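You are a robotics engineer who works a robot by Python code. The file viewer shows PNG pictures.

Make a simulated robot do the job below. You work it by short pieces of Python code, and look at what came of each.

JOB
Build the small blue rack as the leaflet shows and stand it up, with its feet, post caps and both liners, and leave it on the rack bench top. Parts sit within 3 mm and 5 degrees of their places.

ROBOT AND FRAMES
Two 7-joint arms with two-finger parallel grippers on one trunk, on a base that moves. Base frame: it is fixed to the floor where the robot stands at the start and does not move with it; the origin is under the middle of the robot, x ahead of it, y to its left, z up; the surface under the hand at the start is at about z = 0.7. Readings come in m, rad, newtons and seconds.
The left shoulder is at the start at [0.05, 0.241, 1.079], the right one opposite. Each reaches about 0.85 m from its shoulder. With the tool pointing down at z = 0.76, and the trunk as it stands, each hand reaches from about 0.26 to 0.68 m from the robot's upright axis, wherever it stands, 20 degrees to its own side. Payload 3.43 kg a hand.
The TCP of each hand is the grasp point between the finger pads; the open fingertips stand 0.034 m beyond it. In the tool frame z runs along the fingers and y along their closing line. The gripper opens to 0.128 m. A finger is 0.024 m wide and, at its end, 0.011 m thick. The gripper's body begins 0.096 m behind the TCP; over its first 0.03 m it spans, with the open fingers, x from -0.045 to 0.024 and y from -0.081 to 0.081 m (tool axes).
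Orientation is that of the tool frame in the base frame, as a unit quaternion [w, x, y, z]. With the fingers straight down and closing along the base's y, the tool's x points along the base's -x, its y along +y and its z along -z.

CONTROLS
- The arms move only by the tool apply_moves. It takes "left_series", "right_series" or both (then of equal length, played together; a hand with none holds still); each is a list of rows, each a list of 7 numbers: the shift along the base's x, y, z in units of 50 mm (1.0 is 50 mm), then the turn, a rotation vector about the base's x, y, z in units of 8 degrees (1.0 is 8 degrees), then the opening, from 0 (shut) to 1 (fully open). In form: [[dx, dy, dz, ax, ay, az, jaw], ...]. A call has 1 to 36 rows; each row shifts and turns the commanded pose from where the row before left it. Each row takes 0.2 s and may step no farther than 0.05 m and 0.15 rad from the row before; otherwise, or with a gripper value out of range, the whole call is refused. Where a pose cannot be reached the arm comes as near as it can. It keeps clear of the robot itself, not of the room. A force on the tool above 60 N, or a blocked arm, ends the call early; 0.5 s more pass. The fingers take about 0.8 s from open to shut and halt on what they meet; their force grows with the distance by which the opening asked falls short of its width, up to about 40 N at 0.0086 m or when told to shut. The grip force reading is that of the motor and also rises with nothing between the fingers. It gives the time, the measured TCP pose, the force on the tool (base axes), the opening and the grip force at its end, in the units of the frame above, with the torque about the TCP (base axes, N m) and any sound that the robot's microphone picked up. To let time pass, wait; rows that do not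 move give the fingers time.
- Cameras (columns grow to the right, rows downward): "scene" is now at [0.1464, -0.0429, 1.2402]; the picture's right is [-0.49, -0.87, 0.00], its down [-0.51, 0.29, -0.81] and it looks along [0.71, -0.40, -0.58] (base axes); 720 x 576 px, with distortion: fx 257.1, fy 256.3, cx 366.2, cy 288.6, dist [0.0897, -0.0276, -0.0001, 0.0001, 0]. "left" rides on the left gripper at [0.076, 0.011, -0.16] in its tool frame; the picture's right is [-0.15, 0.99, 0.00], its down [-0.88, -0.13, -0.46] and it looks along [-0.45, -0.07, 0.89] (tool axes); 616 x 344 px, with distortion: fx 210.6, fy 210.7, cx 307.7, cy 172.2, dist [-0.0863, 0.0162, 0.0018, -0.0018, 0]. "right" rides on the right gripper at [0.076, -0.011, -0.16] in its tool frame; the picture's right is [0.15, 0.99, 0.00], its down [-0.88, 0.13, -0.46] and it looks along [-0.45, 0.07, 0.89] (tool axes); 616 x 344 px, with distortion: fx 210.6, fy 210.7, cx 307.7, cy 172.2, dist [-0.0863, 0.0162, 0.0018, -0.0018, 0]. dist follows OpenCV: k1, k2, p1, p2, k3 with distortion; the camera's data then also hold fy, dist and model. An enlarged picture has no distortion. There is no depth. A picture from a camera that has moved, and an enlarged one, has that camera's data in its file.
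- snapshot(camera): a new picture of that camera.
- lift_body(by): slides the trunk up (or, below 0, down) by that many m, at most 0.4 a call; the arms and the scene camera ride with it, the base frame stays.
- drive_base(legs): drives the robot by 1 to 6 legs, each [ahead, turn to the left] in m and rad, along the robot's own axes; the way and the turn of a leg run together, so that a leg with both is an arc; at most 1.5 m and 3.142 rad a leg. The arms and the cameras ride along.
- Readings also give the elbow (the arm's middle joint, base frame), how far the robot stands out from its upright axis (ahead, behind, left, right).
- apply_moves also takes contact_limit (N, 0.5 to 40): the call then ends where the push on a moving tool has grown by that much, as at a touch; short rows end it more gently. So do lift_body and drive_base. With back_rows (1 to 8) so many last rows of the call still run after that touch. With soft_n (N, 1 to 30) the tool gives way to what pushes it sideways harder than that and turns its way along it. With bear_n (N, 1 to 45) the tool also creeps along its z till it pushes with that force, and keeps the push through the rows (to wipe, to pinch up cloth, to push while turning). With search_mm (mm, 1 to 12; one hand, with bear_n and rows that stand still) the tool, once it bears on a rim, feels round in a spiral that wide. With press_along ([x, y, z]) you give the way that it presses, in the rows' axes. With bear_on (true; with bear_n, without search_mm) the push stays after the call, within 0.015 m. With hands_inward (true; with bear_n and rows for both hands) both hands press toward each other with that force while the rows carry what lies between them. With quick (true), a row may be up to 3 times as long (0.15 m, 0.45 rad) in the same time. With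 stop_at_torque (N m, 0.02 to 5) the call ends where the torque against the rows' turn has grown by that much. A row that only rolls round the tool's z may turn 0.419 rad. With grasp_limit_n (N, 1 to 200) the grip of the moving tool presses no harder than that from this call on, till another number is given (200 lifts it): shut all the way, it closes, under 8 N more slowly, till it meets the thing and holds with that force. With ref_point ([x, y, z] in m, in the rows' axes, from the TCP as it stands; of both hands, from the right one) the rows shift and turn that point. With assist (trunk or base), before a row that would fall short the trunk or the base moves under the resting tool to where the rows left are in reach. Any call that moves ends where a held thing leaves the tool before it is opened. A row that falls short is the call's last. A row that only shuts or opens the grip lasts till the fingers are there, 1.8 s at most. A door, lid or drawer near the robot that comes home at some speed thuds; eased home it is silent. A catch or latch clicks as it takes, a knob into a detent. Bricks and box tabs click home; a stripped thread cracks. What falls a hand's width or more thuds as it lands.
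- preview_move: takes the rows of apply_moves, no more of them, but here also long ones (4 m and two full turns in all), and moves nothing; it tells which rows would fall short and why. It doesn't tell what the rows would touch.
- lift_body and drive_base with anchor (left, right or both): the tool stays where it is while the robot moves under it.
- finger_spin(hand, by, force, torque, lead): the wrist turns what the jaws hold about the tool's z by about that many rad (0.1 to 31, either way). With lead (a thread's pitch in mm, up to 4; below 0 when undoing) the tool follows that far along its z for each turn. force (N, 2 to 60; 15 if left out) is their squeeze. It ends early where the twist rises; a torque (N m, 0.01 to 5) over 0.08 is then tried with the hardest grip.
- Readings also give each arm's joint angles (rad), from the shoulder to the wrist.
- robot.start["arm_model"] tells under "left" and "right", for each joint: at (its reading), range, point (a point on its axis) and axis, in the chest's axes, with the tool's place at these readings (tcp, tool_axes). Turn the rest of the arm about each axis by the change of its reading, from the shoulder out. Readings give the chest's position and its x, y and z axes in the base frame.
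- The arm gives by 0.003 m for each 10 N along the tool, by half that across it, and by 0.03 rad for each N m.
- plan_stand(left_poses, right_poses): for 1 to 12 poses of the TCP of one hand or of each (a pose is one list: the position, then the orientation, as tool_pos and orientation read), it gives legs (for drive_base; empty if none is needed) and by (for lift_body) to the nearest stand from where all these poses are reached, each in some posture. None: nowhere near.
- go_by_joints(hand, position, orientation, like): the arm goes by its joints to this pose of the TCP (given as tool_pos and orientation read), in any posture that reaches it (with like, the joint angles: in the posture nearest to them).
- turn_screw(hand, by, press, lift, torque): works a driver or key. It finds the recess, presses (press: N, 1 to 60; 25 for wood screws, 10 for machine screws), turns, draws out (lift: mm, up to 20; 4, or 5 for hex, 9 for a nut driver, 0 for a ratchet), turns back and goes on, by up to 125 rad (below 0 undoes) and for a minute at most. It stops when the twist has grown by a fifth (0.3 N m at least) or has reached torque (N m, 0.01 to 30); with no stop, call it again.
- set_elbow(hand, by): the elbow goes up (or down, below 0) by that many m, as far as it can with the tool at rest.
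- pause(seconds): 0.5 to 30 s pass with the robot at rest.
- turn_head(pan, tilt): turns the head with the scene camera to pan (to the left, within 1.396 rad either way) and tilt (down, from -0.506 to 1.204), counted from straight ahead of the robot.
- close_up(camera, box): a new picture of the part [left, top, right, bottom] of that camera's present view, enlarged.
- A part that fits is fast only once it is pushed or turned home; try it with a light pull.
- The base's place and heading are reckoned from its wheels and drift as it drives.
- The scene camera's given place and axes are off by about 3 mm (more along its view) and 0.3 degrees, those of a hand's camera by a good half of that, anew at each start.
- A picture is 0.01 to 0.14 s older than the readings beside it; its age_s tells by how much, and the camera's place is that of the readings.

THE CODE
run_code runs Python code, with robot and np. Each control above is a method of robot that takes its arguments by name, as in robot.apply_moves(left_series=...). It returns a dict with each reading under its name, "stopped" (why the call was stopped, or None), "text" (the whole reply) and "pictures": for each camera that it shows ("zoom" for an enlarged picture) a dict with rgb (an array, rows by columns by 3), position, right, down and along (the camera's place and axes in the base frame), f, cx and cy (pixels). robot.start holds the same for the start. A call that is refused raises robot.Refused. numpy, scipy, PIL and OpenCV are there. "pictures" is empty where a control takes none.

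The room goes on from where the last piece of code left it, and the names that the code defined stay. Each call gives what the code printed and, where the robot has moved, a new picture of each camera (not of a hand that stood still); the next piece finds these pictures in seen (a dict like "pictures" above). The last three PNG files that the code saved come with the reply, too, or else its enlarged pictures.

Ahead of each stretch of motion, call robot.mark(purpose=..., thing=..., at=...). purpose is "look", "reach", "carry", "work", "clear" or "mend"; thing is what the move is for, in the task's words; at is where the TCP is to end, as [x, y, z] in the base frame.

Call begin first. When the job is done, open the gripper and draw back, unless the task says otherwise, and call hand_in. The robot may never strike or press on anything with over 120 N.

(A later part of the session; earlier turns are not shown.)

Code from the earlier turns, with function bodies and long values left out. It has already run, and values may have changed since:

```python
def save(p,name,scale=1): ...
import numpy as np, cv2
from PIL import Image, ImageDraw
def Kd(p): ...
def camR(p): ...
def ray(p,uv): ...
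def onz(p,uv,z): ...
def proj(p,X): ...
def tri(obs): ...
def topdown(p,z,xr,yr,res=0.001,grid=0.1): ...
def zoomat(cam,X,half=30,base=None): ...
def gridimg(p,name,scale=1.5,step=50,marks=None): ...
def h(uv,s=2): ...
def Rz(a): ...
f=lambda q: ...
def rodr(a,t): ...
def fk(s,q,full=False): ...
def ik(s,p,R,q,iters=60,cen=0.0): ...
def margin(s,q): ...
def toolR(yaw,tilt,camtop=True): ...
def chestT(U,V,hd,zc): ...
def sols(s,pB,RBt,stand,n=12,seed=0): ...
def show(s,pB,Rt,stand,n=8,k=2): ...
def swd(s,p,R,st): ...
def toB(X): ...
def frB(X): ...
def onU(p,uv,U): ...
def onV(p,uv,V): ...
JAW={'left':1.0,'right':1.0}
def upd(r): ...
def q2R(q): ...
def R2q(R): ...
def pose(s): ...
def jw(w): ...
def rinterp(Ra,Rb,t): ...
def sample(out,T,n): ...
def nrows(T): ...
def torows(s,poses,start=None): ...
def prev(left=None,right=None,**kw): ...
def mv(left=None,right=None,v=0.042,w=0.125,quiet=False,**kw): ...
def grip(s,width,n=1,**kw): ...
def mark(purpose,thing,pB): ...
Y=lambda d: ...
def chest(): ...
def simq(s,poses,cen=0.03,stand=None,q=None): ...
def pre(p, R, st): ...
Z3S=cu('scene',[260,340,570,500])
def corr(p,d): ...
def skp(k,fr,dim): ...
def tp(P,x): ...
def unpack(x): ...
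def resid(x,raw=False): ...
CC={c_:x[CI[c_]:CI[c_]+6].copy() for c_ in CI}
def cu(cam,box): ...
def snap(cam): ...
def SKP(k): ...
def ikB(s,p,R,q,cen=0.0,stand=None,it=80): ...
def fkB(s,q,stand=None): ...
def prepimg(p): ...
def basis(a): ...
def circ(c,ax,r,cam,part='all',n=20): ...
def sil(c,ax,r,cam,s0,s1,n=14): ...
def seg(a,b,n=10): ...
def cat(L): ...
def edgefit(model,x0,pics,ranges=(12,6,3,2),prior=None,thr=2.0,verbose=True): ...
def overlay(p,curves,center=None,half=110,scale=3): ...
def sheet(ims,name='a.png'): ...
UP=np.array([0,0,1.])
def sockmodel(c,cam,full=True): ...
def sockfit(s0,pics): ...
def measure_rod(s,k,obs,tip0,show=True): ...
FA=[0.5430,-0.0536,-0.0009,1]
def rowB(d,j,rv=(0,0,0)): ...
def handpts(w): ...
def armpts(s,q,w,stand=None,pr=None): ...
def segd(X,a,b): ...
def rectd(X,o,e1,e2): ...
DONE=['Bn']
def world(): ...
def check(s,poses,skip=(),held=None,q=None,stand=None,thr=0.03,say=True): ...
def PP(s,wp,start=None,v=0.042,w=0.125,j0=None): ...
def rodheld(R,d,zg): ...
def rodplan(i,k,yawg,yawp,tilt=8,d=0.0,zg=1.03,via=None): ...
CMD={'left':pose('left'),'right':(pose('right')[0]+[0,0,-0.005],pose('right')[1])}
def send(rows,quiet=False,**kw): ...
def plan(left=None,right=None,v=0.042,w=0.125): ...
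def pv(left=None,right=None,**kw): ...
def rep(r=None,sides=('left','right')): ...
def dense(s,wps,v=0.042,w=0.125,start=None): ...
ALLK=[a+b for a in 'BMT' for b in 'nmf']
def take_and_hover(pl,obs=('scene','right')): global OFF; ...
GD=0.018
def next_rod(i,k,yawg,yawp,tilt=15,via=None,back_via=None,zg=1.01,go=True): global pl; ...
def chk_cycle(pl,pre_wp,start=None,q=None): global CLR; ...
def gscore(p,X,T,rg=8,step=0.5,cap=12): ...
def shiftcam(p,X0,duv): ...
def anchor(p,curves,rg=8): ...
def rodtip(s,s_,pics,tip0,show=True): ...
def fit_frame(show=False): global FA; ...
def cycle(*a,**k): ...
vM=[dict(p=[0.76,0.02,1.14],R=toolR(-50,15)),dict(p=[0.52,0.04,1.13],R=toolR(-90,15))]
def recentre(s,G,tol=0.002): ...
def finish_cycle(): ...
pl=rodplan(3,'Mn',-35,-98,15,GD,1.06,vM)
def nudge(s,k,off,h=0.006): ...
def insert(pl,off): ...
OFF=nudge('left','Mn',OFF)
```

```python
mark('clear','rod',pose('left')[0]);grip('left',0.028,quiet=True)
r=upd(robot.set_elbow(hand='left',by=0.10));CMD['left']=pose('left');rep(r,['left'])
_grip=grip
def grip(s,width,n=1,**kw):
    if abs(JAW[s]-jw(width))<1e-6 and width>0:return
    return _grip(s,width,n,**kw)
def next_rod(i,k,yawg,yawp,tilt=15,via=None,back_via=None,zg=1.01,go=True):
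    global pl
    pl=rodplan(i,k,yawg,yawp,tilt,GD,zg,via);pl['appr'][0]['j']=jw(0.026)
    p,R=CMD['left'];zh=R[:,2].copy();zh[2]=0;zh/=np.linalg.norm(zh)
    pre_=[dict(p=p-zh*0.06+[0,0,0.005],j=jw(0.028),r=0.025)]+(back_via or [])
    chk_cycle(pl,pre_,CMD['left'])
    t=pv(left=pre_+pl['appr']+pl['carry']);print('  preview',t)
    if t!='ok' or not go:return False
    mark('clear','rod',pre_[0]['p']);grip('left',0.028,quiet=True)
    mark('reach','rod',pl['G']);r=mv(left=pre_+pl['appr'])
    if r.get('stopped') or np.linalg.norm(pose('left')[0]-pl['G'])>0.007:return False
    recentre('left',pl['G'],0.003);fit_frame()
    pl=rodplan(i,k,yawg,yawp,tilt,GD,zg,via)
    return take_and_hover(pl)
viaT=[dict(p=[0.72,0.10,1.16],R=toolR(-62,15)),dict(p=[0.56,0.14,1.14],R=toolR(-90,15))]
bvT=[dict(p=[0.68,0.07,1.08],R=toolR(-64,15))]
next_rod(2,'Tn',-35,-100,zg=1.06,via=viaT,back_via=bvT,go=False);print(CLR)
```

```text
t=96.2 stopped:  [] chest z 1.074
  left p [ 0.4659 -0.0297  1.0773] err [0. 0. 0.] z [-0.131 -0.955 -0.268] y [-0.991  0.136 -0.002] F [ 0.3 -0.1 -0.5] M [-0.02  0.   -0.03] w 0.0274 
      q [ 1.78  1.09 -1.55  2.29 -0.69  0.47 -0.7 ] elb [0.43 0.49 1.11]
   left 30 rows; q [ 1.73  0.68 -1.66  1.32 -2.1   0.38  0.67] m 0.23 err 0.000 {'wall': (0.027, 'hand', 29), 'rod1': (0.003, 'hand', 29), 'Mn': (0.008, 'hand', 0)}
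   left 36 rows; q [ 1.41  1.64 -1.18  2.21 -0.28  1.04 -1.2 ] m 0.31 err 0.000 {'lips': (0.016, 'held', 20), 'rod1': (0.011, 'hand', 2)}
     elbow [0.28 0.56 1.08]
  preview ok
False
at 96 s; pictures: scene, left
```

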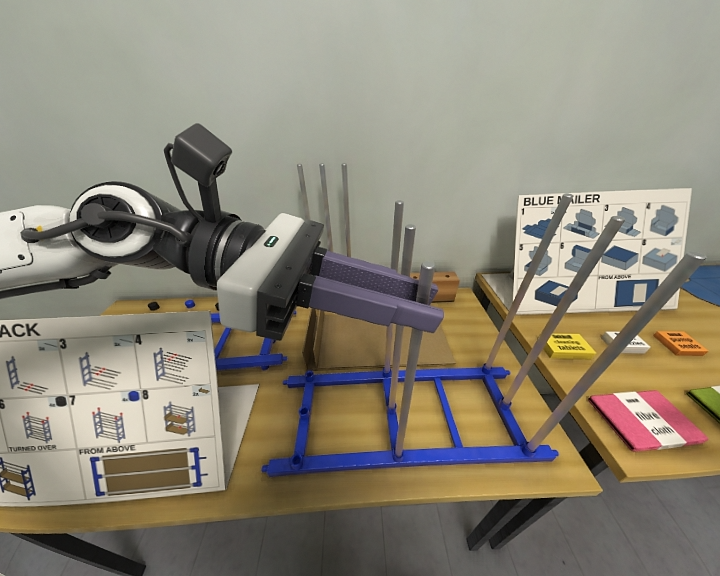

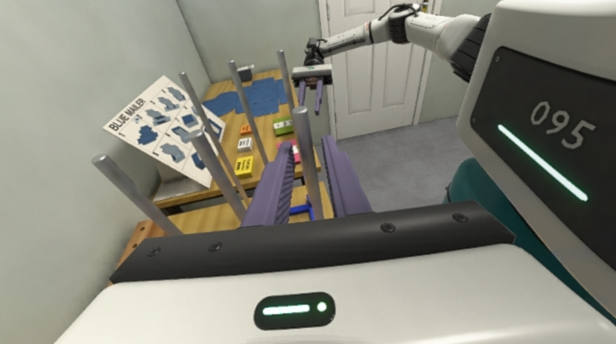

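```python
def cycle(*a,**k):
    global OFF
    import io,contextlib
    with contextlib.redirect_stdout(io.StringIO()) as f: next_rod(*a,go=False,**k)
    if not CLR:print(f.getvalue(),'NOT CLEAR');return
    if next_rod(*a,**k):
        p,R=pose('left');pred=p+R@pl['tipl']-SKP(pl['k'])
        if np.hypot(*OFF[:2])<0.009 and 0.004<OFF[2]<0.014 and np.linalg.norm(pred-OFF)<0.005:
            if np.hypot(*OFF[:2])>0.004:OFF=nudge('left',pl['k'],OFF)
            if np.hypot(*OFF[:2])<=0.004:insert(pl,OFF)
        else:print('check the picture')
viaT=[dict(p=[0.72,0.10,1.172],R=toolR(-62,15)),dict(p=[0.56,0.135,1.155],R=toolR(-86,15))]
cycle(2,'Tn',-35,-95,zg=1.06,via=viaT,back_via=bvT)
```

```text
left 30 rows; q [ 1.73  0.68 -1.66  1.32 -2.1   0.38  0.67] m 0.23 err 0.000 {'wall': (0.027, 'hand', 29), 'rod1': (0.003, 'hand', 29), 'Mn': (0.008, 'hand', 0)}
   left 36 rows; q [ 1.46  1.7  -1.23  2.28 -0.29  0.96 -1.16] m 0.24 err 0.000 {'lips': (0.027, 'held', 20), 'rod1': (0.011, 'hand', 2)}
     elbow [0.26 0.57 1.08]
  preview ok
t=99.6 stopped:  [] chest z 1.075
  left p [0.9044 0.0414 1.064 ] err [ 0.1 -0.5 -0.7] z [ 0.787 -0.56  -0.258] y [-0.578 -0.816  0.008] F [ 0.9 -0.6 -0.4] M [-0.05 -0.02  0.02] w 0.0254 
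      q [ 1.84  0.66 -1.87  1.31 -2.1   0.28  0.81] elb [0.5  0.38 1.14]
  frame [ 0.5437 -0.0477 -0.0019  1.    ]
t=104.7 stopped:  [] chest z 1.074
  left p [0.4625 0.1453 1.0992] err [-1.  -0.1 -1. ] z [-0.085 -0.962 -0.258] y [-0.996  0.087  0.003] F [0. 0. 0.] M [ 0.03 -0.01  0.01] w 0.0104 
      q [ 1.7   1.69 -1.36  2.26 -0.31  1.   -1.05] elb [0.27 0.57 1.08]
  scene shift 0.3 mm  fit med|res| 0.24 px, inliers 51/48
  tip-socket mm [-4.6 -1.4  7.7]
  predicted [0.6 0.3 7.7]
check the picture
at 105 s; pictures: scene, left, a.png
```

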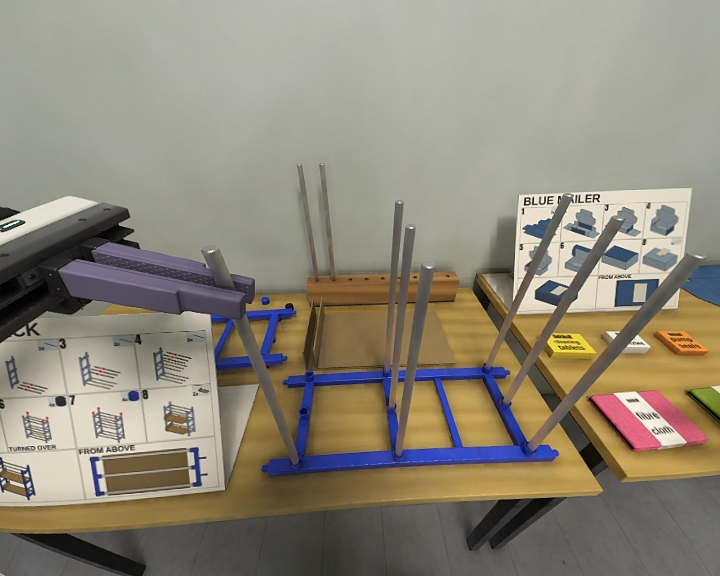

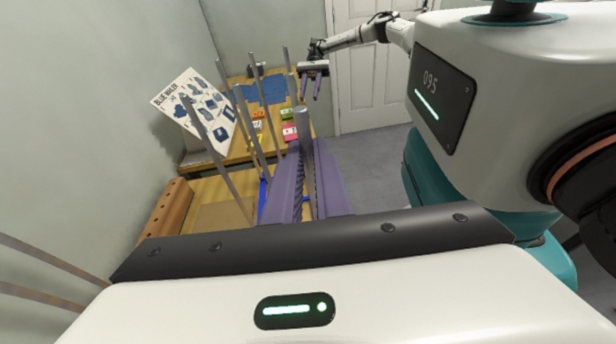

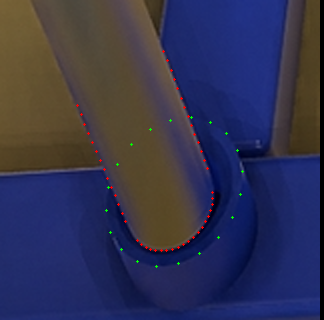

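```python
OFF=nudge('left','Tn',OFF)
if np.hypot(*OFF[:2])<0.003:insert(pl,OFF)
```

```text
scene shift 0.4 mm  fit med|res| 0.24 px, inliers 51/48
  tip-socket mm [-0.7 -0.   5. ]
t=107.4 stopped: stopped in row 8 (left hand): the force on the tool changed by as much as was asked; the commanded p ['heard: snap'] chest z 1.074
  left p [0.4671 0.147  1.0744] err [0. 0. 0.] z [-0.087 -0.963 -0.255] y [-0.996  0.089  0.001] F [-1.5 -0.4  0. ] M [ 0.03 -0.09 -0.03] w 0.0104 
      q [ 1.65  1.7  -1.4   2.26 -0.31  0.98 -1.14] elb [0.26 0.57 1.08]
  depth 0.0170 SNAP
at 107 s; pictures: scene, left, a.png
```

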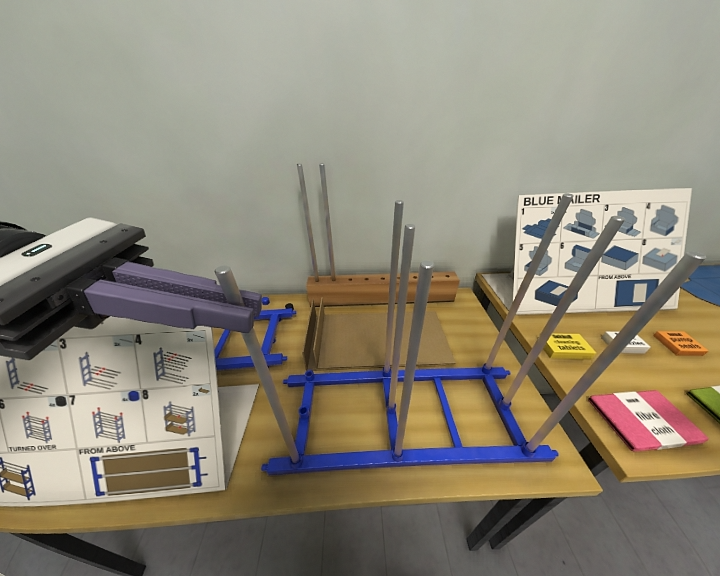

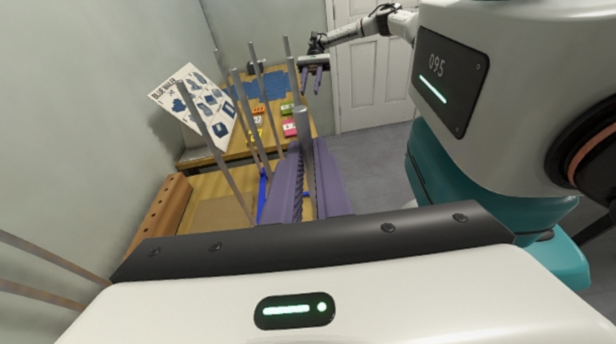

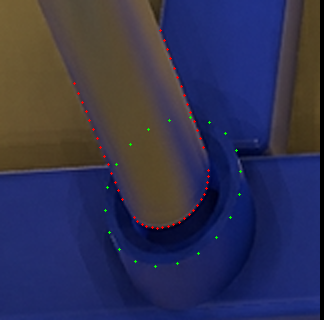

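```python
viaT=[dict(p=[0.76,0.12,1.175],R=toolR(-58,15)),dict(p=[0.60,0.14,1.165],R=toolR(-80,15))]
cycle(1,'Tm',-35,-85,zg=1.06,via=viaT,back_via=[dict(p=[0.68,0.17,1.08],R=toolR(-62,15))])
```

```text
left 30 rows; q [ 1.65  0.8  -1.54  1.35 -1.93  0.4   0.41] m 0.27 err 0.000 {'wall': (0.027, 'hand', 29), 'rod0': (0.003, 'hand', 29), 'Tn': (0.005, 'hand', 0)}
   left 34 rows; q [ 1.36  1.6  -1.13  2.14 -0.42  0.84 -1.06] m 0.38 err 0.000 {'lips': (0.025, 'held', 21), 'rod0': (0.011, 'hand', 2)}
     elbow [0.3  0.56 1.08]
  preview ok
t=111.4 stopped:  [] chest z 1.073
  left p [0.9013 0.0949 1.0663] err [-2.9  2.9  1.6] z [ 0.79  -0.556 -0.258] y [-0.574 -0.819  0.006] F [-0.1 -0.3 -0.4] M [ 0.01 -0.02 -0.02] w 0.0268 
      q [ 1.72  0.81 -1.64  1.36 -1.88  0.36  0.42] elb [0.48 0.42 1.11]
  frame [ 0.5445 -0.0471 -0.0064  1.    ]
t=116.4 stopped:  [] chest z 1.076
  left p [0.5451 0.1447 1.0998] err [ 1.  -1.1 -0.4] z [ 0.082 -0.963 -0.256] y [-0.996 -0.085  0.004] F [ 0.8  0.7 -0.6] M [ 0.    0.   -0.02] w 0.0107 
      q [ 1.48  1.57 -1.18  2.11 -0.44  0.88 -0.97] elb [0.3  0.56 1.08]
  scene shift 0.0 mm  fit med|res| 0.02 px, inliers 51/48
  tip-socket mm [-3.7 -3.5  8. ]
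  predicted [ 0.6 -1.3  7.9]
  scene shift 0.0 mm  fit med|res| 0.02 px, inliers 51/48
  tip-socket mm [-1.5 -0.1  4.8]
t=119.0 stopped: stopped in row 8 (left hand): the force on the tool changed by as much as was asked; the commanded p ['heard: snap'] chest z 1.076
  left p [0.5477 0.1474 1.0767] err [0. 0. 0.] z [ 0.073 -0.965 -0.253] y [-0.997 -0.076  0.001] F [-1.5  0.2  0.4] M [ 0.02 -0.06 -0.06] w 0.0107 
      q [ 1.43  1.58 -1.21  2.11 -0.41  0.86 -1.07] elb [0.3  0.56 1.08]
  depth 0.0151 SNAP
at 119 s; pictures: scene, left, a.png
```

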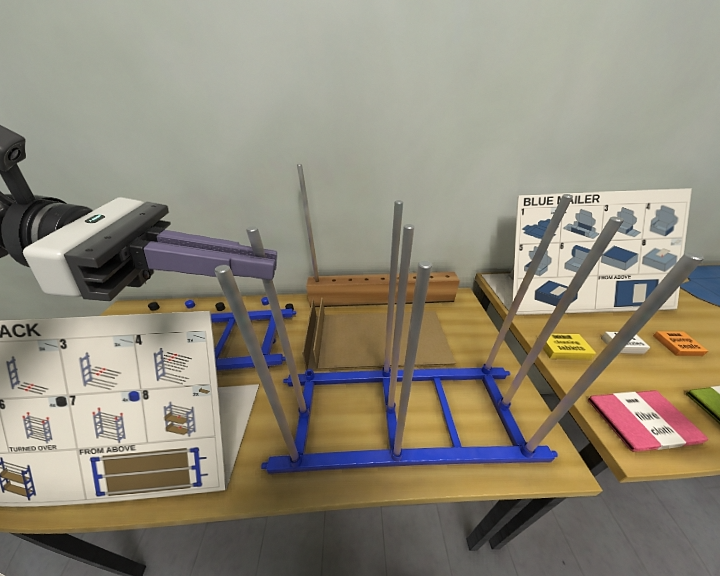

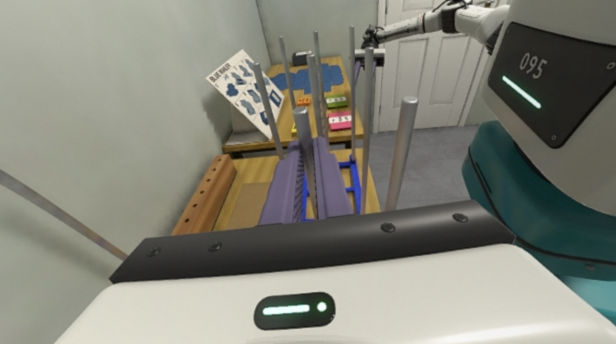

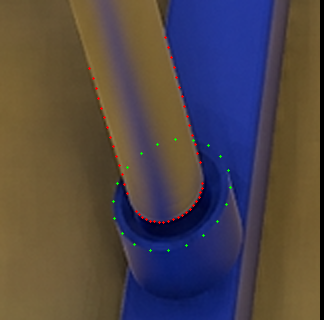

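```python
_rodplan=rodplan
def rodplan(*a,**k):
    pl=_rodplan(*a,**k);b=np.array([0.003,0.002,0]);pl['H']=pl['H']+b
    for w_ in pl['carry'][-2:]:w_['p']=w_['p']+b
    return pl
viaT=[dict(p=[0.622,0.147,1.172],R=toolR(-72,15),r=0.03)]
cycle(0,'Tf',-33,-72,zg=1.06,via=viaT,back_via=[dict(p=[0.70,0.20,1.08],R=toolR(-58,15))])
```

```text
left 26 rows; q [ 1.54  0.89 -1.36  1.39 -1.89  0.46  0.27] m 0.41 err 0.000 {'wall': (0.027, 'hand', 25), 'Tm': (0.004, 'hand', 0)}
   left 30 rows; q [ 1.3   1.48 -1.08  2.03 -0.67  0.68 -0.83] m 0.48 err 0.000 {'lips': (0.025, 'held', 24)}
     elbow [0.33 0.55 1.07]
  preview ok
t=122.9 stopped:  [] chest z 1.079
  left p [0.9051 0.1386 1.0652] err [ 1.2 -3.   0.5] z [ 0.809 -0.528 -0.259] y [-0.545 -0.839  0.006] F [ 0.3  0.1 -1.1] M [-0.03  0.    0.04] w 0.0265 
      q [ 1.54  0.89 -1.37  1.39 -1.9   0.45  0.29] elb [0.48 0.44 1.08]
  frame [ 0.5456 -0.0463 -0.0124  1.    ]
t=127.5 stopped:  [] chest z 1.079
  left p [0.6276 0.1476 1.0986] err [ 0.2  0.8 -1.6] z [ 0.297 -0.92  -0.256] y [-0.951 -0.308  0.003] F [ 0.5  0.2 -0.5] M [-0.01  0.01  0.03] w 0.0104 
      q [ 1.31  1.46 -1.01  2.   -0.7   0.74 -0.76] elb [0.33 0.55 1.07]
  scene shift 0.4 mm  fit med|res| 0.25 px, inliers 51/48
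  tip-socket mm [2.  1.9 6.1]
  predicted [5.  1.5 6. ]
t=129.7 stopped: stopped in row 8 (left hand): the force on the tool changed by as much as was asked; the commanded p ['heard: snap'] chest z 1.079
  left p [0.6247 0.1461 1.0765] err [0. 0. 0.] z [ 0.297 -0.92  -0.254] y [-0.952 -0.307  0.001] F [-0.3 -1.9  0.2] M [-0.11 -0.13  0.11] w 0.0104 
      q [ 1.24  1.48 -1.03  2.03 -0.67  0.68 -0.84] elb [0.33 0.55 1.07]
  depth 0.0160 SNAP
at 130 s; pictures: scene, left, a.png
```

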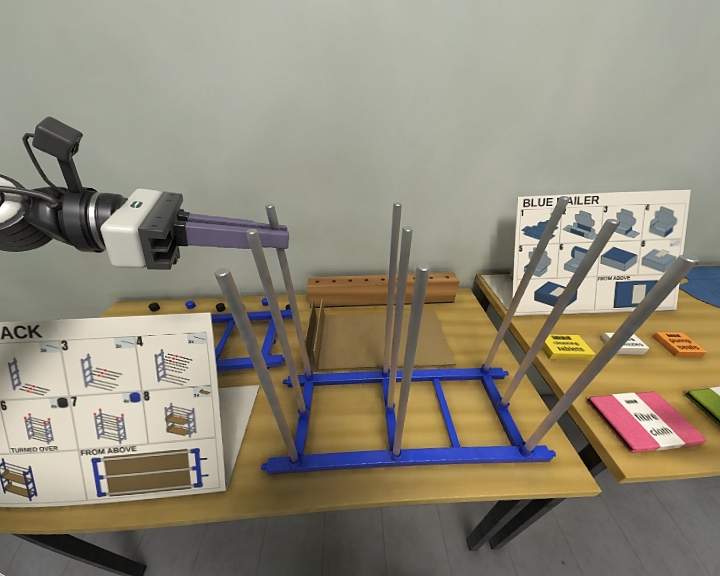

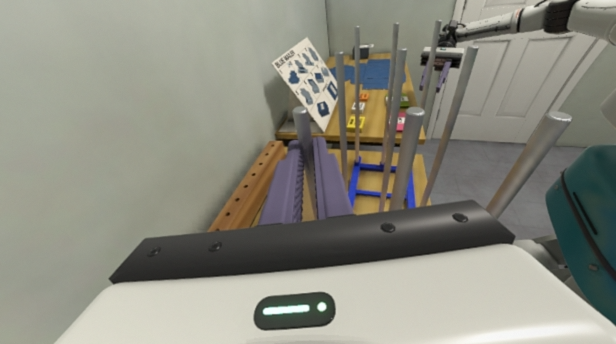

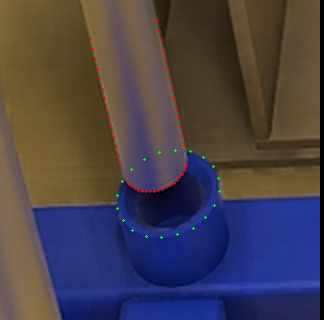

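```python
Zb=cu('scene',[200,290,310,375]);gridimg(Zb,'a.png',1.5,0)
fit_frame()
Zt=cu('scene',[200,180,710,300])
# rod tops, each fitted on its own
def topfit(c0,pics):
    model=lambda x,cam,p:cat([sil(np.r_[x,c0[2]],UP,0.006,cam,-0.03,-0.003,10),circ(np.r_[x,c0[2]],UP,0.0056,cam,'far',24)])
    return edgefit(model,c0[:2],pics,ranges=(14,8,4,2),verbose=False),model
ims=[]
for k in ALLK:
    c0=SKP(k)+[0,0,0.384];p=zoomat('scene',frB(c0),48)
    x,model=topfit(c0,[p]);print(k,((x-c0[:2])*1000).round(1));ims.append(overlay(p,[(model(x,toB(p['position']),p)[0],(255,0,0))],c0,70,1))
sheet(ims,'b.png')
```

```text
frame [ 0.5472 -0.0453 -0.012   1.    ]
Bn [-1.8  2.1]
Bm [ 4.8 -5.2]
Bf [ 6.3 -4.7]
Mn [ 2.2 -1.4]
Mm [-5.7  1. ]
Mf [-5.3  1. ]
Tn [1.6 1.5]
Tm [3.2 2. ]
Tf [-6.  -1.2]
at 130 s; pictures: a.png, b.png
```

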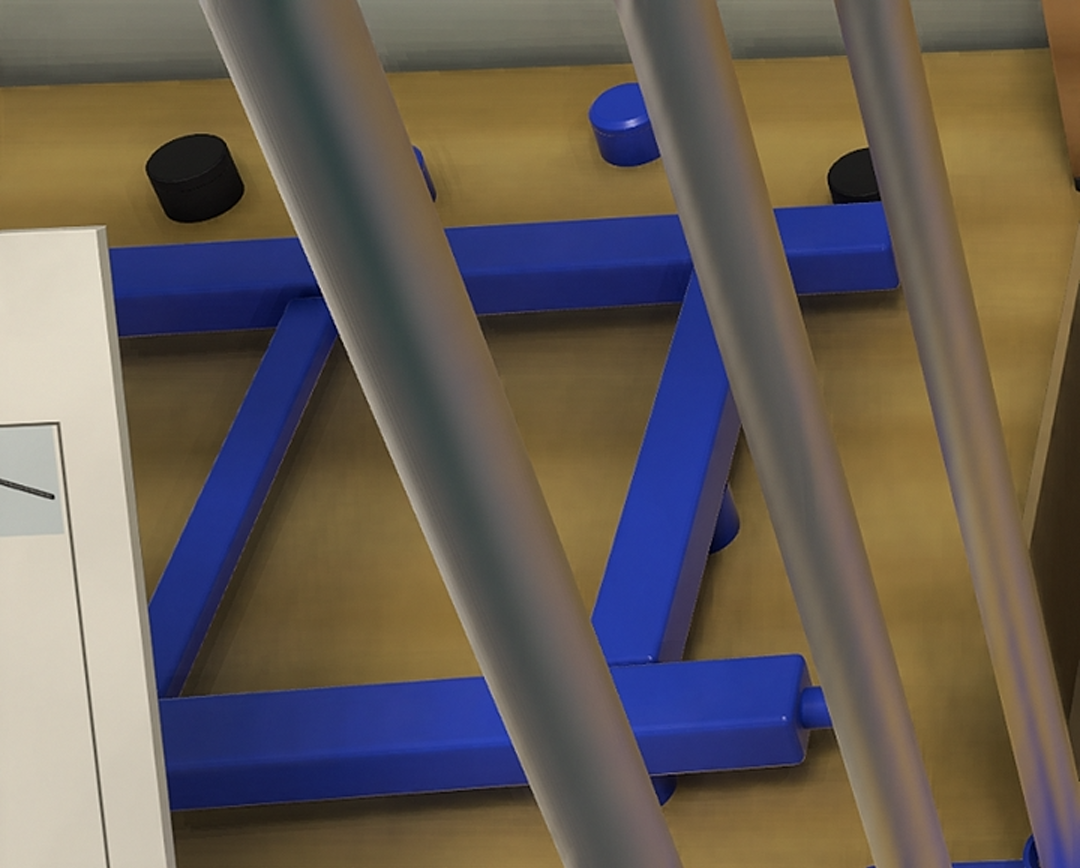

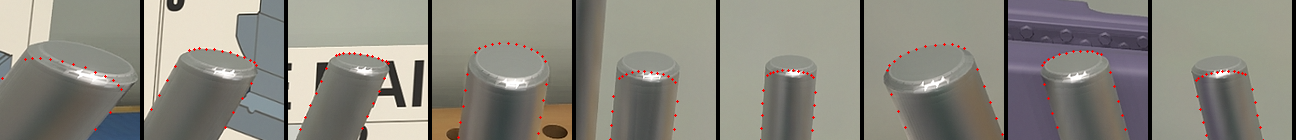

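```python
Zc=corr(Z3S,CC['scene'])
a=toB(onz(Zc,h((129,311)),0.7245));b=toB(onz(Zc,h((169,93)),0.7245));print('pegs',a,b,np.linalg.norm(a-b))
for q in ((652,662),(803,655),(160,700),(108,248),(884,203),(291,298)):print(q,toB(onz(Zb,h(q,1.5),0.7325)))
# frame A's own peg tips, for the lengths
for q in ((1388,730),(1181,374),(39,815),(122,426),(1343,697),(76,774),(1153,348),(147,399)):
    print(q,toB(onz(Zc,h(q),0.708 if q[0] in(1388,1181,39,122) else 0.7165))-[0.5435,-0.0534,0])
```

```text
pegs [0.6798 0.1882 0.7245] [0.8443 0.1939 0.7245] 0.1645621152078002
(652, 662) [0.6888 0.2357 0.7325]
(803, 655) [0.6888 0.1997 0.7325]
(160, 700) [0.6841 0.35   0.7325]
(108, 248) [0.8464 0.4274 0.7325]
(884, 203) [0.8529 0.209  0.7325]
(291, 298) [0.8224 0.3677 0.7325]
(1388, 730) [-0.0836 -0.2903  0.708 ]
(1181, 374) [ 0.0805 -0.2886  0.708 ]
(39, 815) [-0.0839  0.2378  0.708 ]
(122, 426) [0.0809 0.2377 0.708 ]
(1343, 697) [-0.074  -0.2742  0.7165]
(76, 774) [-0.0738  0.2244  0.7165]
(1153, 348) [ 0.0905 -0.2763  0.7165]
(147, 399) [0.0894 0.2257 0.7165]
at 130 s; pictures: none, as the robot has not moved
```

```python
FBc=np.array([0.752,0.480]);Rv=toolR(2,90)
p,R=CMD['left'];zh=R[:,2].copy();zh[2]=0;zh/=np.linalg.norm(zh)
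wl=[dict(p=p-zh*0.06+[0,0,0.005],j=jw(0.028),r=0.025),dict(p=[0.74,0.33,1.03],R=toolR(-25,55),j=jw(0.05),r=0.06),dict(p=[*FBc,0.92],R=Rv,r=0.06),dict(p=[*FBc,0.82])]
P=PP('left',wl+[dict(p=[*FBc,0.746])],CMD['left'],j0=jw(0.028));Q,b=check('left',P,thr=0.06,skip=['bench']);print(fkB('left',Q[-1])[2][3]);print(pv(left=wl+[dict(p=[*FBc,0.746])]))
print([ (fkB('left',q)[2][3].round(2).tolist()) for q in Q[::5]])
```

```text
left 44 rows; q [ 1.27  0.94 -1.33  0.73 -1.68  1.44  0.02] m 0.23 err 0.000 {'leaflet': (-0.014, 'fore', 43), 'Tm': (0.039, 'hand', 0), 'Tf': (0.008, 'hand', 0)}
[0.4554 0.4551 1.0246]
ok
[[0.32, 0.55, 1.08], [0.28, 0.56, 1.09], [0.3, 0.56, 1.09], [0.34, 0.55, 1.08], [0.38, 0.53, 1.07], [0.4, 0.51, 1.08], [0.43, 0.49, 1.08], [0.45, 0.46, 1.07], [0.45, 0.46, 1.04]]
at 130 s; pictures: scene
```

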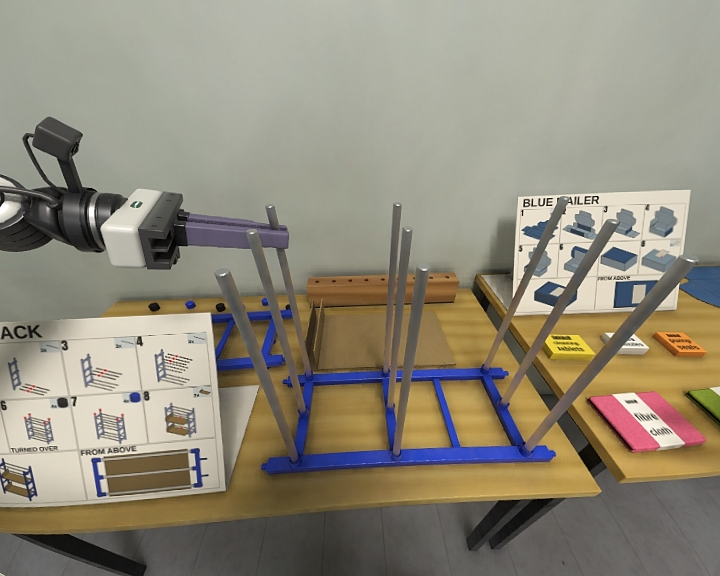

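```python
wl=[dict(p=p-zh*0.06+[0,0,0.005],j=jw(0.028),r=0.025),dict(p=[0.74,0.33,1.03],R=toolR(-25,55),j=jw(0.05),r=0.06),dict(p=[*FBc,0.93],R=Rv,r=0.05),dict(p=[*FBc,0.86])]
mark('clear','rod',wl[0]['p']);grip('left',0.028,quiet=True)
mark('reach','second side frame',[*FBc,0.746]);r=mv(left=wl)
r=upd(robot.set_elbow(hand='left',by=0.10));rep(r,['left'])
Lb=snap('left')
```

```text
t=134.6 stopped:  [] chest z 1.081
  left p [0.754  0.4824 0.8594] err [ 2.   2.4 -0.6] z [-0.001 -0.004 -1.   ] y [ 0.041 -0.999  0.004] F [-0.1 -0.4 -0.7] M [ 0.    0.03 -0.01] w 0.0499 
      q [ 1.39  0.96 -1.09  0.79 -1.87  1.73  0.02] elb [0.45 0.46 1.06]
t=136.8 stopped:  [] chest z 1.079
  left p [0.7529 0.4828 0.8616] err [0.9 2.8 1.6] z [ 0.001 -0.004 -1.   ] y [ 0.041 -0.999  0.004] F [-0.6 -0.2  0.2] M [ 0.01 -0.01  0.01] w 0.0499 
      q [ 2.    0.87 -2.53  0.79 -0.92  1.35 -0.04] elb [0.46 0.45 1.15]
at 137 s; pictures: scene, left
```

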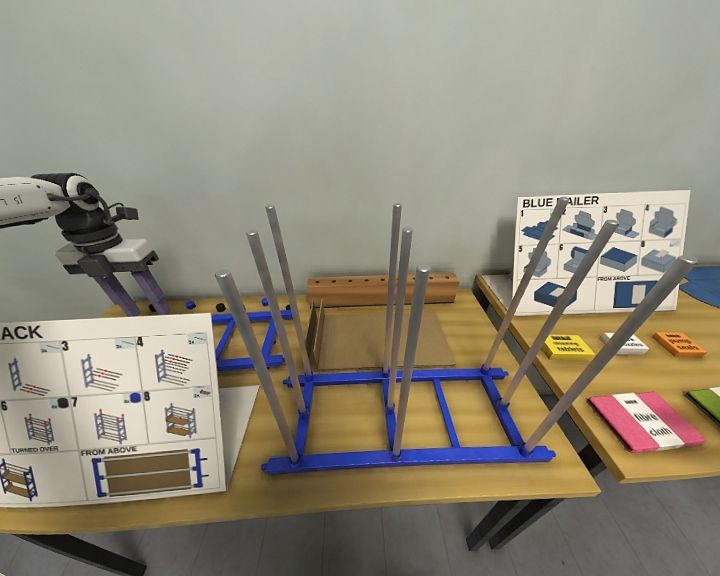

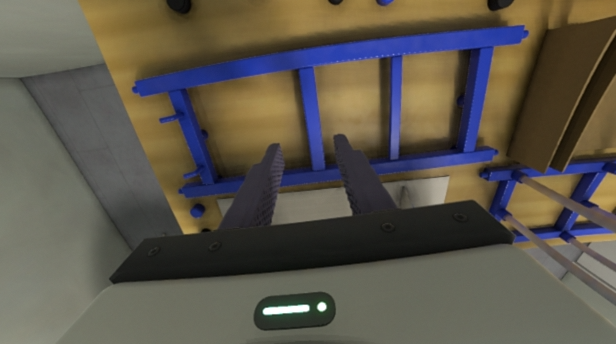

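```python
def topB(p,z,ur,vr,res=0.0005,grid=0.05):
    us=np.arange(ur[1],ur[0],-res);vs=np.arange(vr[1],vr[0],-res);U_,V_=np.meshgrid(us,vs,indexing='ij');im=None
    for q in (p if isinstance(p,list) else [p]):
        uv=proj(q,frB(np.stack([U_,V_,np.full_like(U_,z)],-1))).astype(np.float32);H,W=q['rgb'].shape[:2]
        t=cv2.remap(np.asarray(q['rgb']).astype(np.uint8),uv[...,0],uv[...,1],cv2.INTER_CUBIC);ok=(uv[...,0]>1)&(uv[...,0]<W-2)&(uv[...,1]>1)&(uv[...,1]<H-2)
        if im is None:im=t
        else:im[ok]=t[ok]
    for x in np.arange(np.ceil(ur[0]/grid)*grid,ur[1],grid):
        r=int(round((ur[1]-x)/res));im[min(r,len(us)-1),::3]=255;cv2.putText(im,'%.2f'%x,(2,r-2),0,0.4,(255,0,0),1)
    for y in np.arange(np.ceil(vr[0]/grid)*grid,vr[1],grid):
        c=int(round((vr[1]-y)/res));im[::3,min(c,len(vs)-1)]=255;cv2.putText(im,'%.2f'%y,(c+2,12),0,0.4,(255,0,0),1)
    return im
Lb1=cu('left',[120,0,340,240]);Lb2=cu('left',[300,0,540,200])
Image.fromarray(topB([Lb,Lb1,Lb2],0.7325,(0.5,0.95),(0.15,0.80))).save('a.png')
Lb3=cu('left',[165,185,245,245]);gridimg(Lb3,'b.png',1,0)
```

```text
at 137 s; pictures: a.png, b.png
```

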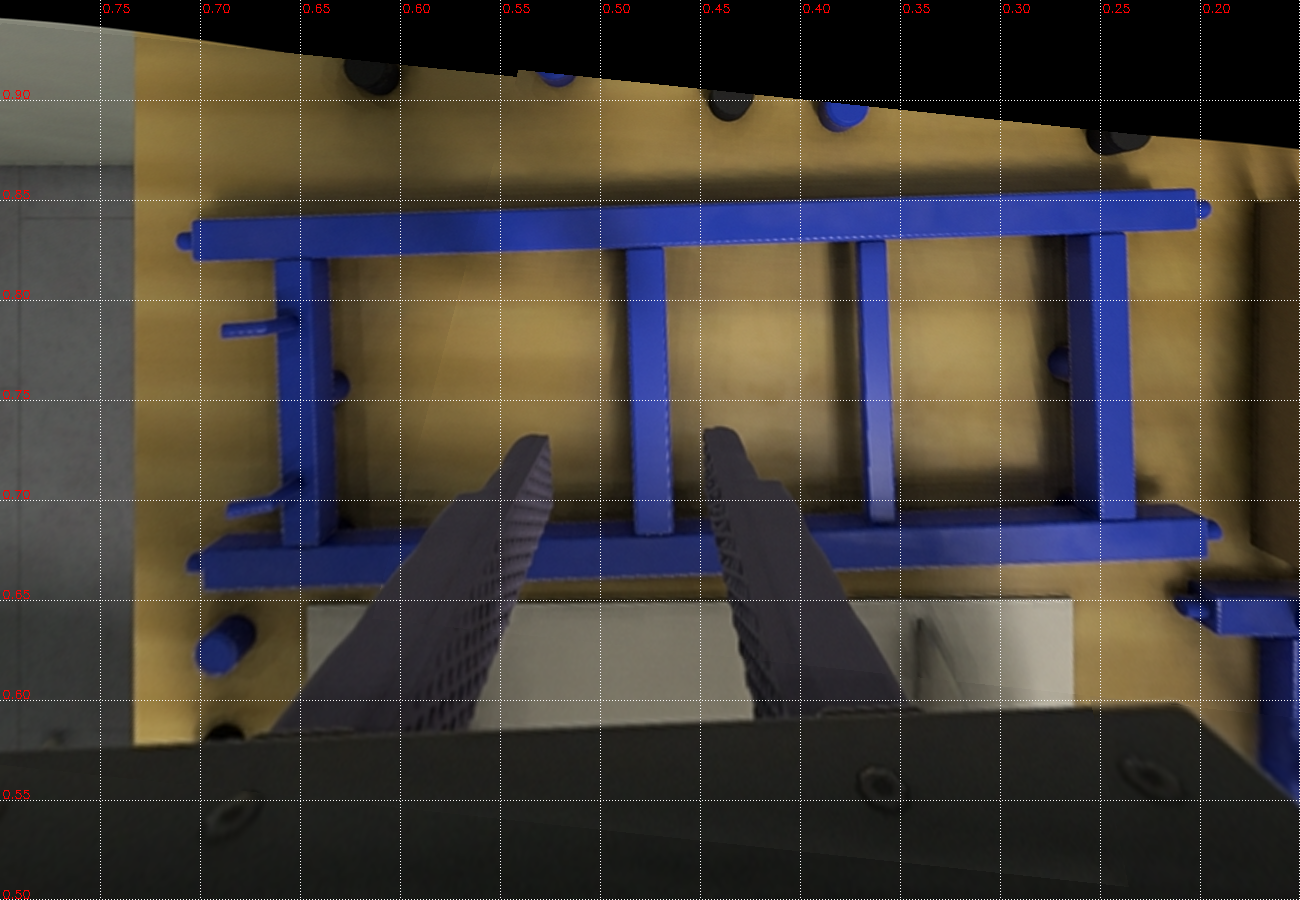

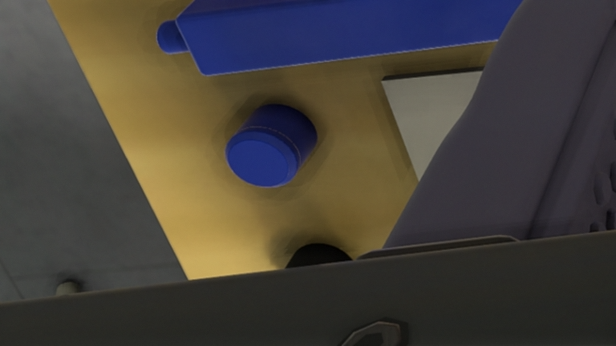

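```python
FBc=np.array([0.7545,0.4755]);Rv=toolR(1.8,90)
wl=[dict(p=[*FBc,0.80],R=Rv,j=jw(0.04)),dict(p=[*FBc,0.746],v=0.025)]
Q,b=check('left',PP('left',wl,CMD['left']),thr=0.08,skip=['bench']);t=pv(left=wl);print(t)
if t=='ok' and b['leaflet'][0]>0.025:
    r=mv(left=wl)
    if not r.get('stopped'):
        recentre('left',np.r_[FBc,0.746],0.003);grip('left',0)
```

```text
left 12 rows; q [ 1.58  0.91 -2.08  0.73 -1.18  1.25 -0.01] m 0.08 err 0.000 {'leaflet': (0.01, 'fore', 11)}
ok
at 137 s; pictures: scene
```

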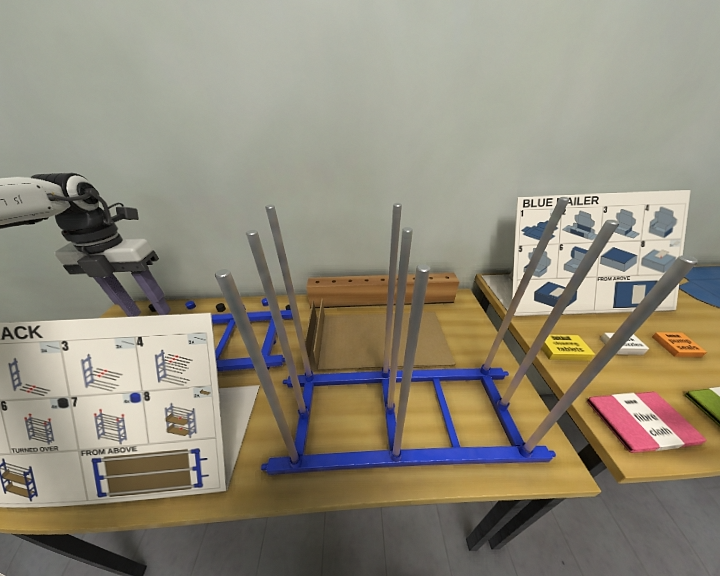

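```python
def armpts(s,q,w,stand=None,pr=None):
    p,R,P=fkB(s,q,stand)
    if pr is not None:p,R=pr
    H=handpts(w);A=np.c_[H[:,:3]@R.T+p,H[:,3]];L=['hand']*len(A)
    B=[np.r_[P[5]+(P[3]-P[5])*t,0.05 if t<0.1 else (0.04 if t<0.8 else 0.052)] for t in np.linspace(0,1,13)]+[np.r_[P[3]+(P[1]-P[3])*t,0.055] for t in np.linspace(0.12,1,8)]
    return np.r_[A,B],L+['fore']*13+['upper']*8
Q,b=check('left',PP('left',wl,CMD['left']),thr=0.08,skip=['bench'])
Q0,E=simq('left',PP('left',wl,CMD['left']),cen=0);print(Q0[-1].round(2),fkB('left',Q0[-1])[2][3])
r=mv(left=wl)
if not r.get('stopped'):
    recentre('left',np.r_[FBc,0.746],0.003);grip('left',0)
```

```text
left 12 rows; q [ 1.58  0.91 -2.08  0.73 -1.18  1.25 -0.01] m 0.08 err 0.000 {'leaflet': (0.024, 'fore', 11)}
[ 1.71  0.83 -2.48  0.73 -0.85  1.15 -0.08] [0.4788 0.4309 1.0933]
t=138.5 stopped:  [] chest z 1.079
  left p [0.7545 0.4771 0.7465] err [0.  1.6 0.5] z [ 0.001 -0.004 -1.   ] y [ 0.041 -0.999  0.004] F [-0.5 -1.1  0.1] M [0.02 0.03 0.03] w 0.0402 
      q [ 1.63  0.89 -2.22  0.73 -1.07  1.21 -0.02] elb [0.47 0.44 1.08]
t=139.2 stopped:  [] chest z 1.079
  left p [0.7545 0.4771 0.7465] err [0.  1.6 0.5] z [ 0.001 -0.004 -1.   ] y [ 0.041 -0.999  0.004] F [0.2 0.1 0.5] M [-0.01 -0.01  0.  ] w 0.0183 
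      q [ 1.63  0.89 -2.22  0.73 -1.07  1.21 -0.02] elb [0.47 0.44 1.08]
at 139 s; pictures: scene, left
```

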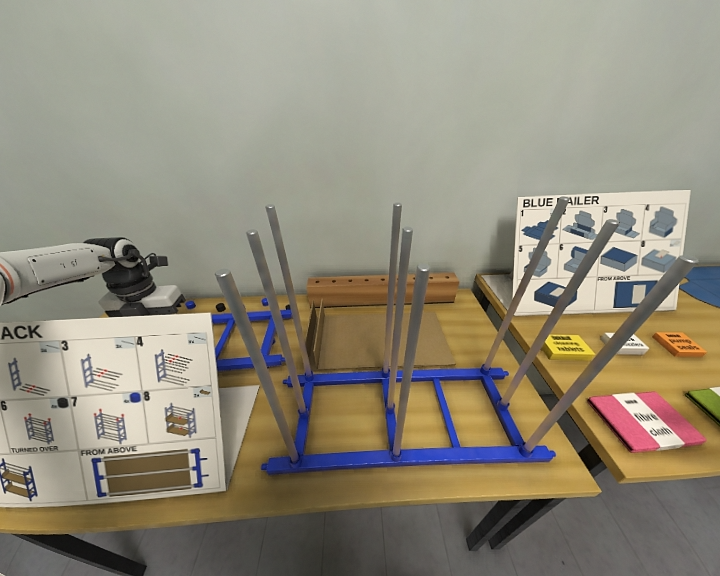

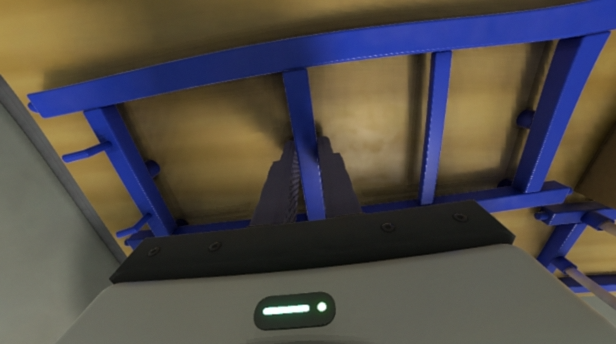

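```python
fit_frame()
def rodtopmodel(c,cam,ax=UP,L=0.03): return cat([sil(c,ax,0.006,cam,-L,-0.002,10),circ(c,ax,0.0051,cam,'far',24),circ(c-0.001*ax,ax,0.006,cam,'near',12)])
ims=[];TOPS={}
for k in ALLK:
    c0=SKP(k)+[0,0,0.3855];p=zoomat('scene',frB(c0),48);cam=toB(p['position'])
    X,T=cat([sil(c0,UP,0.006,cam,-0.03,-0.002,10),circ(c0,UP,0.0051,cam,'far',30),circ(c0,UP,0.0051,cam,'far',30)]);d,sc=gscore(p,X,T,20,0.5,cap=5)
    c=toB(onz(p,proj(p,frB(c0))+d,c0[2]));TOPS[k]=c;print(k,((c-c0)*1000).round(1),d)
    ims.append(overlay(p,[(rodtopmodel(c,cam)[0],(255,0,0))],c0,70,1))
sheet(ims,'b.png')
```

```text
frame [ 0.5462 -0.0452 -0.0084  1.    ]
Bn [ 1.4 -2.3 -0. ] [ 5.  -5.5]
Bm [ 2.2 -2.2 -0. ] [ 2. -5.]
Bf [ 3.  -2.4 -0. ] [ 1.5 -4.5]
Mn [ 1.4 -0.7 -0. ] [ 2.5 -5. ]
Mm [ 1.8 -0.4 -0. ] [ 0.5 -4. ]
Mf [ 2.7 -0.4 -0. ] [ 0. -4.]
Tn [ 1.1  0.6 -0. ] [-1.5 -4. ]
Tm [-7.8 -3.5 -0. ] [ 7. 18.]
Tf [ 2.3  0.5 -0. ] [ 0.  -3.5]
at 139 s; pictures: b.png
```

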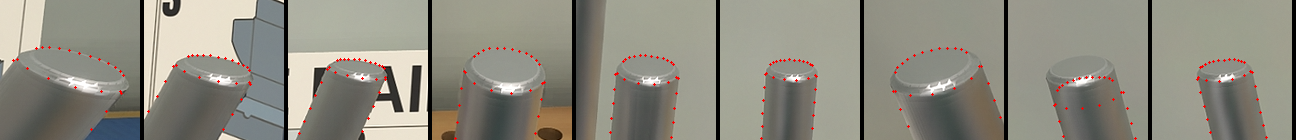

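```python
pg,Rg_=pose('left')
mark('carry','second side frame',[FA[0],FA[1],1.15])
r=upd(robot.lift_body(by=0.09));rep(r);CMD['left']=pose('left');CMD['right']=pose('right')
def frameheld():
    # frame B points in the tool frame
    L=[]
    for u in (-0.082,0.082):
        for v_ in np.linspace(-0.28,0.23,18):L.append((u,v_,-0.022,0.012))
    for v_ in (-0.231,0,0.1756):
        for u in (-0.082,0,0.082):L.append((u,v_,-0.038,0.009))
    L=np.array(L);return np.c_[L[:,:3]@toolR(0,90),L[:,3]]
Rp=toolR(np.degrees(FA[2]),90);Hh=np.array([FA[0],FA[1],1.119+0.0465+0.010])
wl=[dict(p=[0.745,0.475,1.03],r=0.04),dict(p=[0.70,0.46,1.205],R=Rp,r=0.06),dict(p=Hh+[0,0,0.03],r=0.025),dict(p=Hh,v=0.02)]
wr=[dict(p=[0.45,-0.47,1.04],R=toolR(78,-3),j=jw(0.06))]
Q,b=check('left',PP('left',wl,CMD['left']),thr=0.04,held=frameheld(),skip=['bench']);check('right',PP('right',wr,CMD['right']));print(pv(left=wl,right=wr))
```

```text
t=140.9 stopped:  [] chest z 1.169
  left p [0.755  0.4759 0.8357] err [ 0.5  0.4 89.7] z [ 0.001 -0.004 -1.   ] y [ 0.041 -0.999  0.004] F [ 0.5 -0.6 -1.5] M [ 0.03 -0.   -0.03] w 0.0183 
      q [ 1.61  0.9  -2.17  0.73 -1.1   1.22 -0.01] elb [0.47 0.44 1.17]
  right p [ 0.401  -0.501   1.0005] err [ 1.  -1.  90.5] z [ 0.31   0.852 -0.421] y [ 0.939 -0.343 -0.004] F [ 0.  -0.1  0.9] M [ 0.02 -0.04  0.  ] w 0.0395 
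      q [ 1.98  1.5  -2.28  1.14 -0.33  1.68 -1.9 ] elb [ 0.1  -0.52  1.17]
   left 48 rows; q [ 2.28  0.15 -1.79  1.31 -0.87  1.67  1.32] m 0.00 err 0.000 {'Bn': (0.006, 'held', 47), 'Bm': (0.006, 'held', 47), 'Bf': (0.006, 'held', 47), 'Mf': (0.006, 'held', 47), 'Mm': (0.006, 'held', 47), 'Mn': (0.006, 'held', 47), 'Tn': (0.006, 'held', 47), 'Tm': (0.006, 'held', 47), 'Tf': (0.006, 'held', 47)}
   right 12 rows; q [ 1.29  1.19 -1.73  0.78  0.12  2.01 -1.95] m 0.00 err 0.000 {}
ok
at 141 s; pictures: scene, right, left
```

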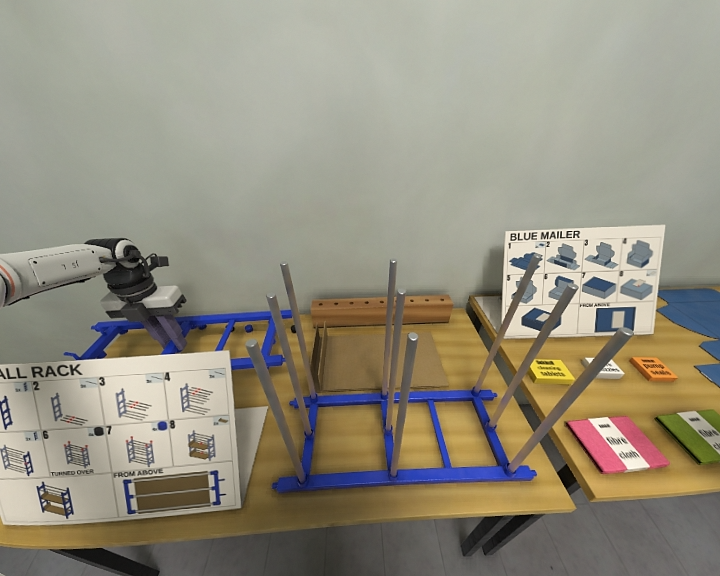

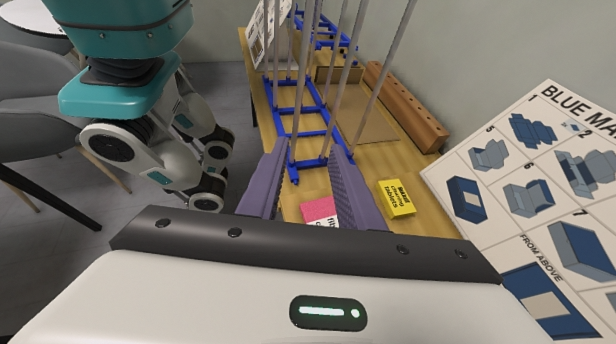

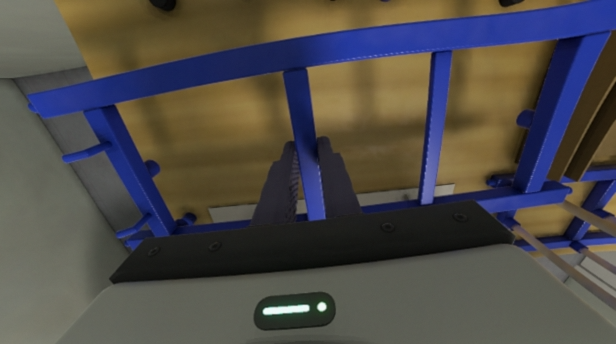

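```python
wr=[dict(p=[0.41,-0.43,1.04],R=toolR(66,-3),j=jw(0.06))]
check('right',PP('right',wr,CMD['right']));t=pv(left=wl,right=wr);print(t)
if t=='ok':
    r=mv(left=wl,right=wr,v=0.04)
    a=zoomat('scene',frB(SKP('Tm')+[0,0,0.395]),60);b=zoomat('scene',frB(SKP('Bm')+[0,0,0.395]),70);c=zoomat('right',frB(SKP('Bm')+[0,0,0.395]),45)
    sheet([a['rgb'],b['rgb']],'a.png');gridimg(c,'b.png',2,0)
```

```text
right 12 rows; q [ 1.57  1.57 -2.04  1.39  0.14  1.59 -2.03] m 0.33 err 0.000 {}
ok
t=146.3 stopped:  [] chest z 1.169
  left p [ 0.5451 -0.0458  1.1759] err [-1.1 -0.6  0.4] z [ 0.002 -0.002 -1.   ] y [-0.015 -1.     0.002] F [-0.2  0.3 -1.1] M [ 0.05 -0.   -0.01] w 0.0183 
      q [ 2.32  0.15 -1.83  1.32 -0.83  1.65  1.29] elb [0.45 0.24 1.37]
  right p [ 0.4099 -0.4278  1.0403] err [-0.1  2.2  0.3] z [0.405 0.913 0.051] y [ 0.914 -0.405 -0.006] F [0.5 0.6 0.4] M [0.01 0.04 0.  ] w 0.059 
      q [ 1.84  1.58 -2.31  1.4   0.14  1.58 -2.02] elb [ 0.07 -0.52  1.16]
at 146 s; pictures: scene, right, left, a.png, b.png
```

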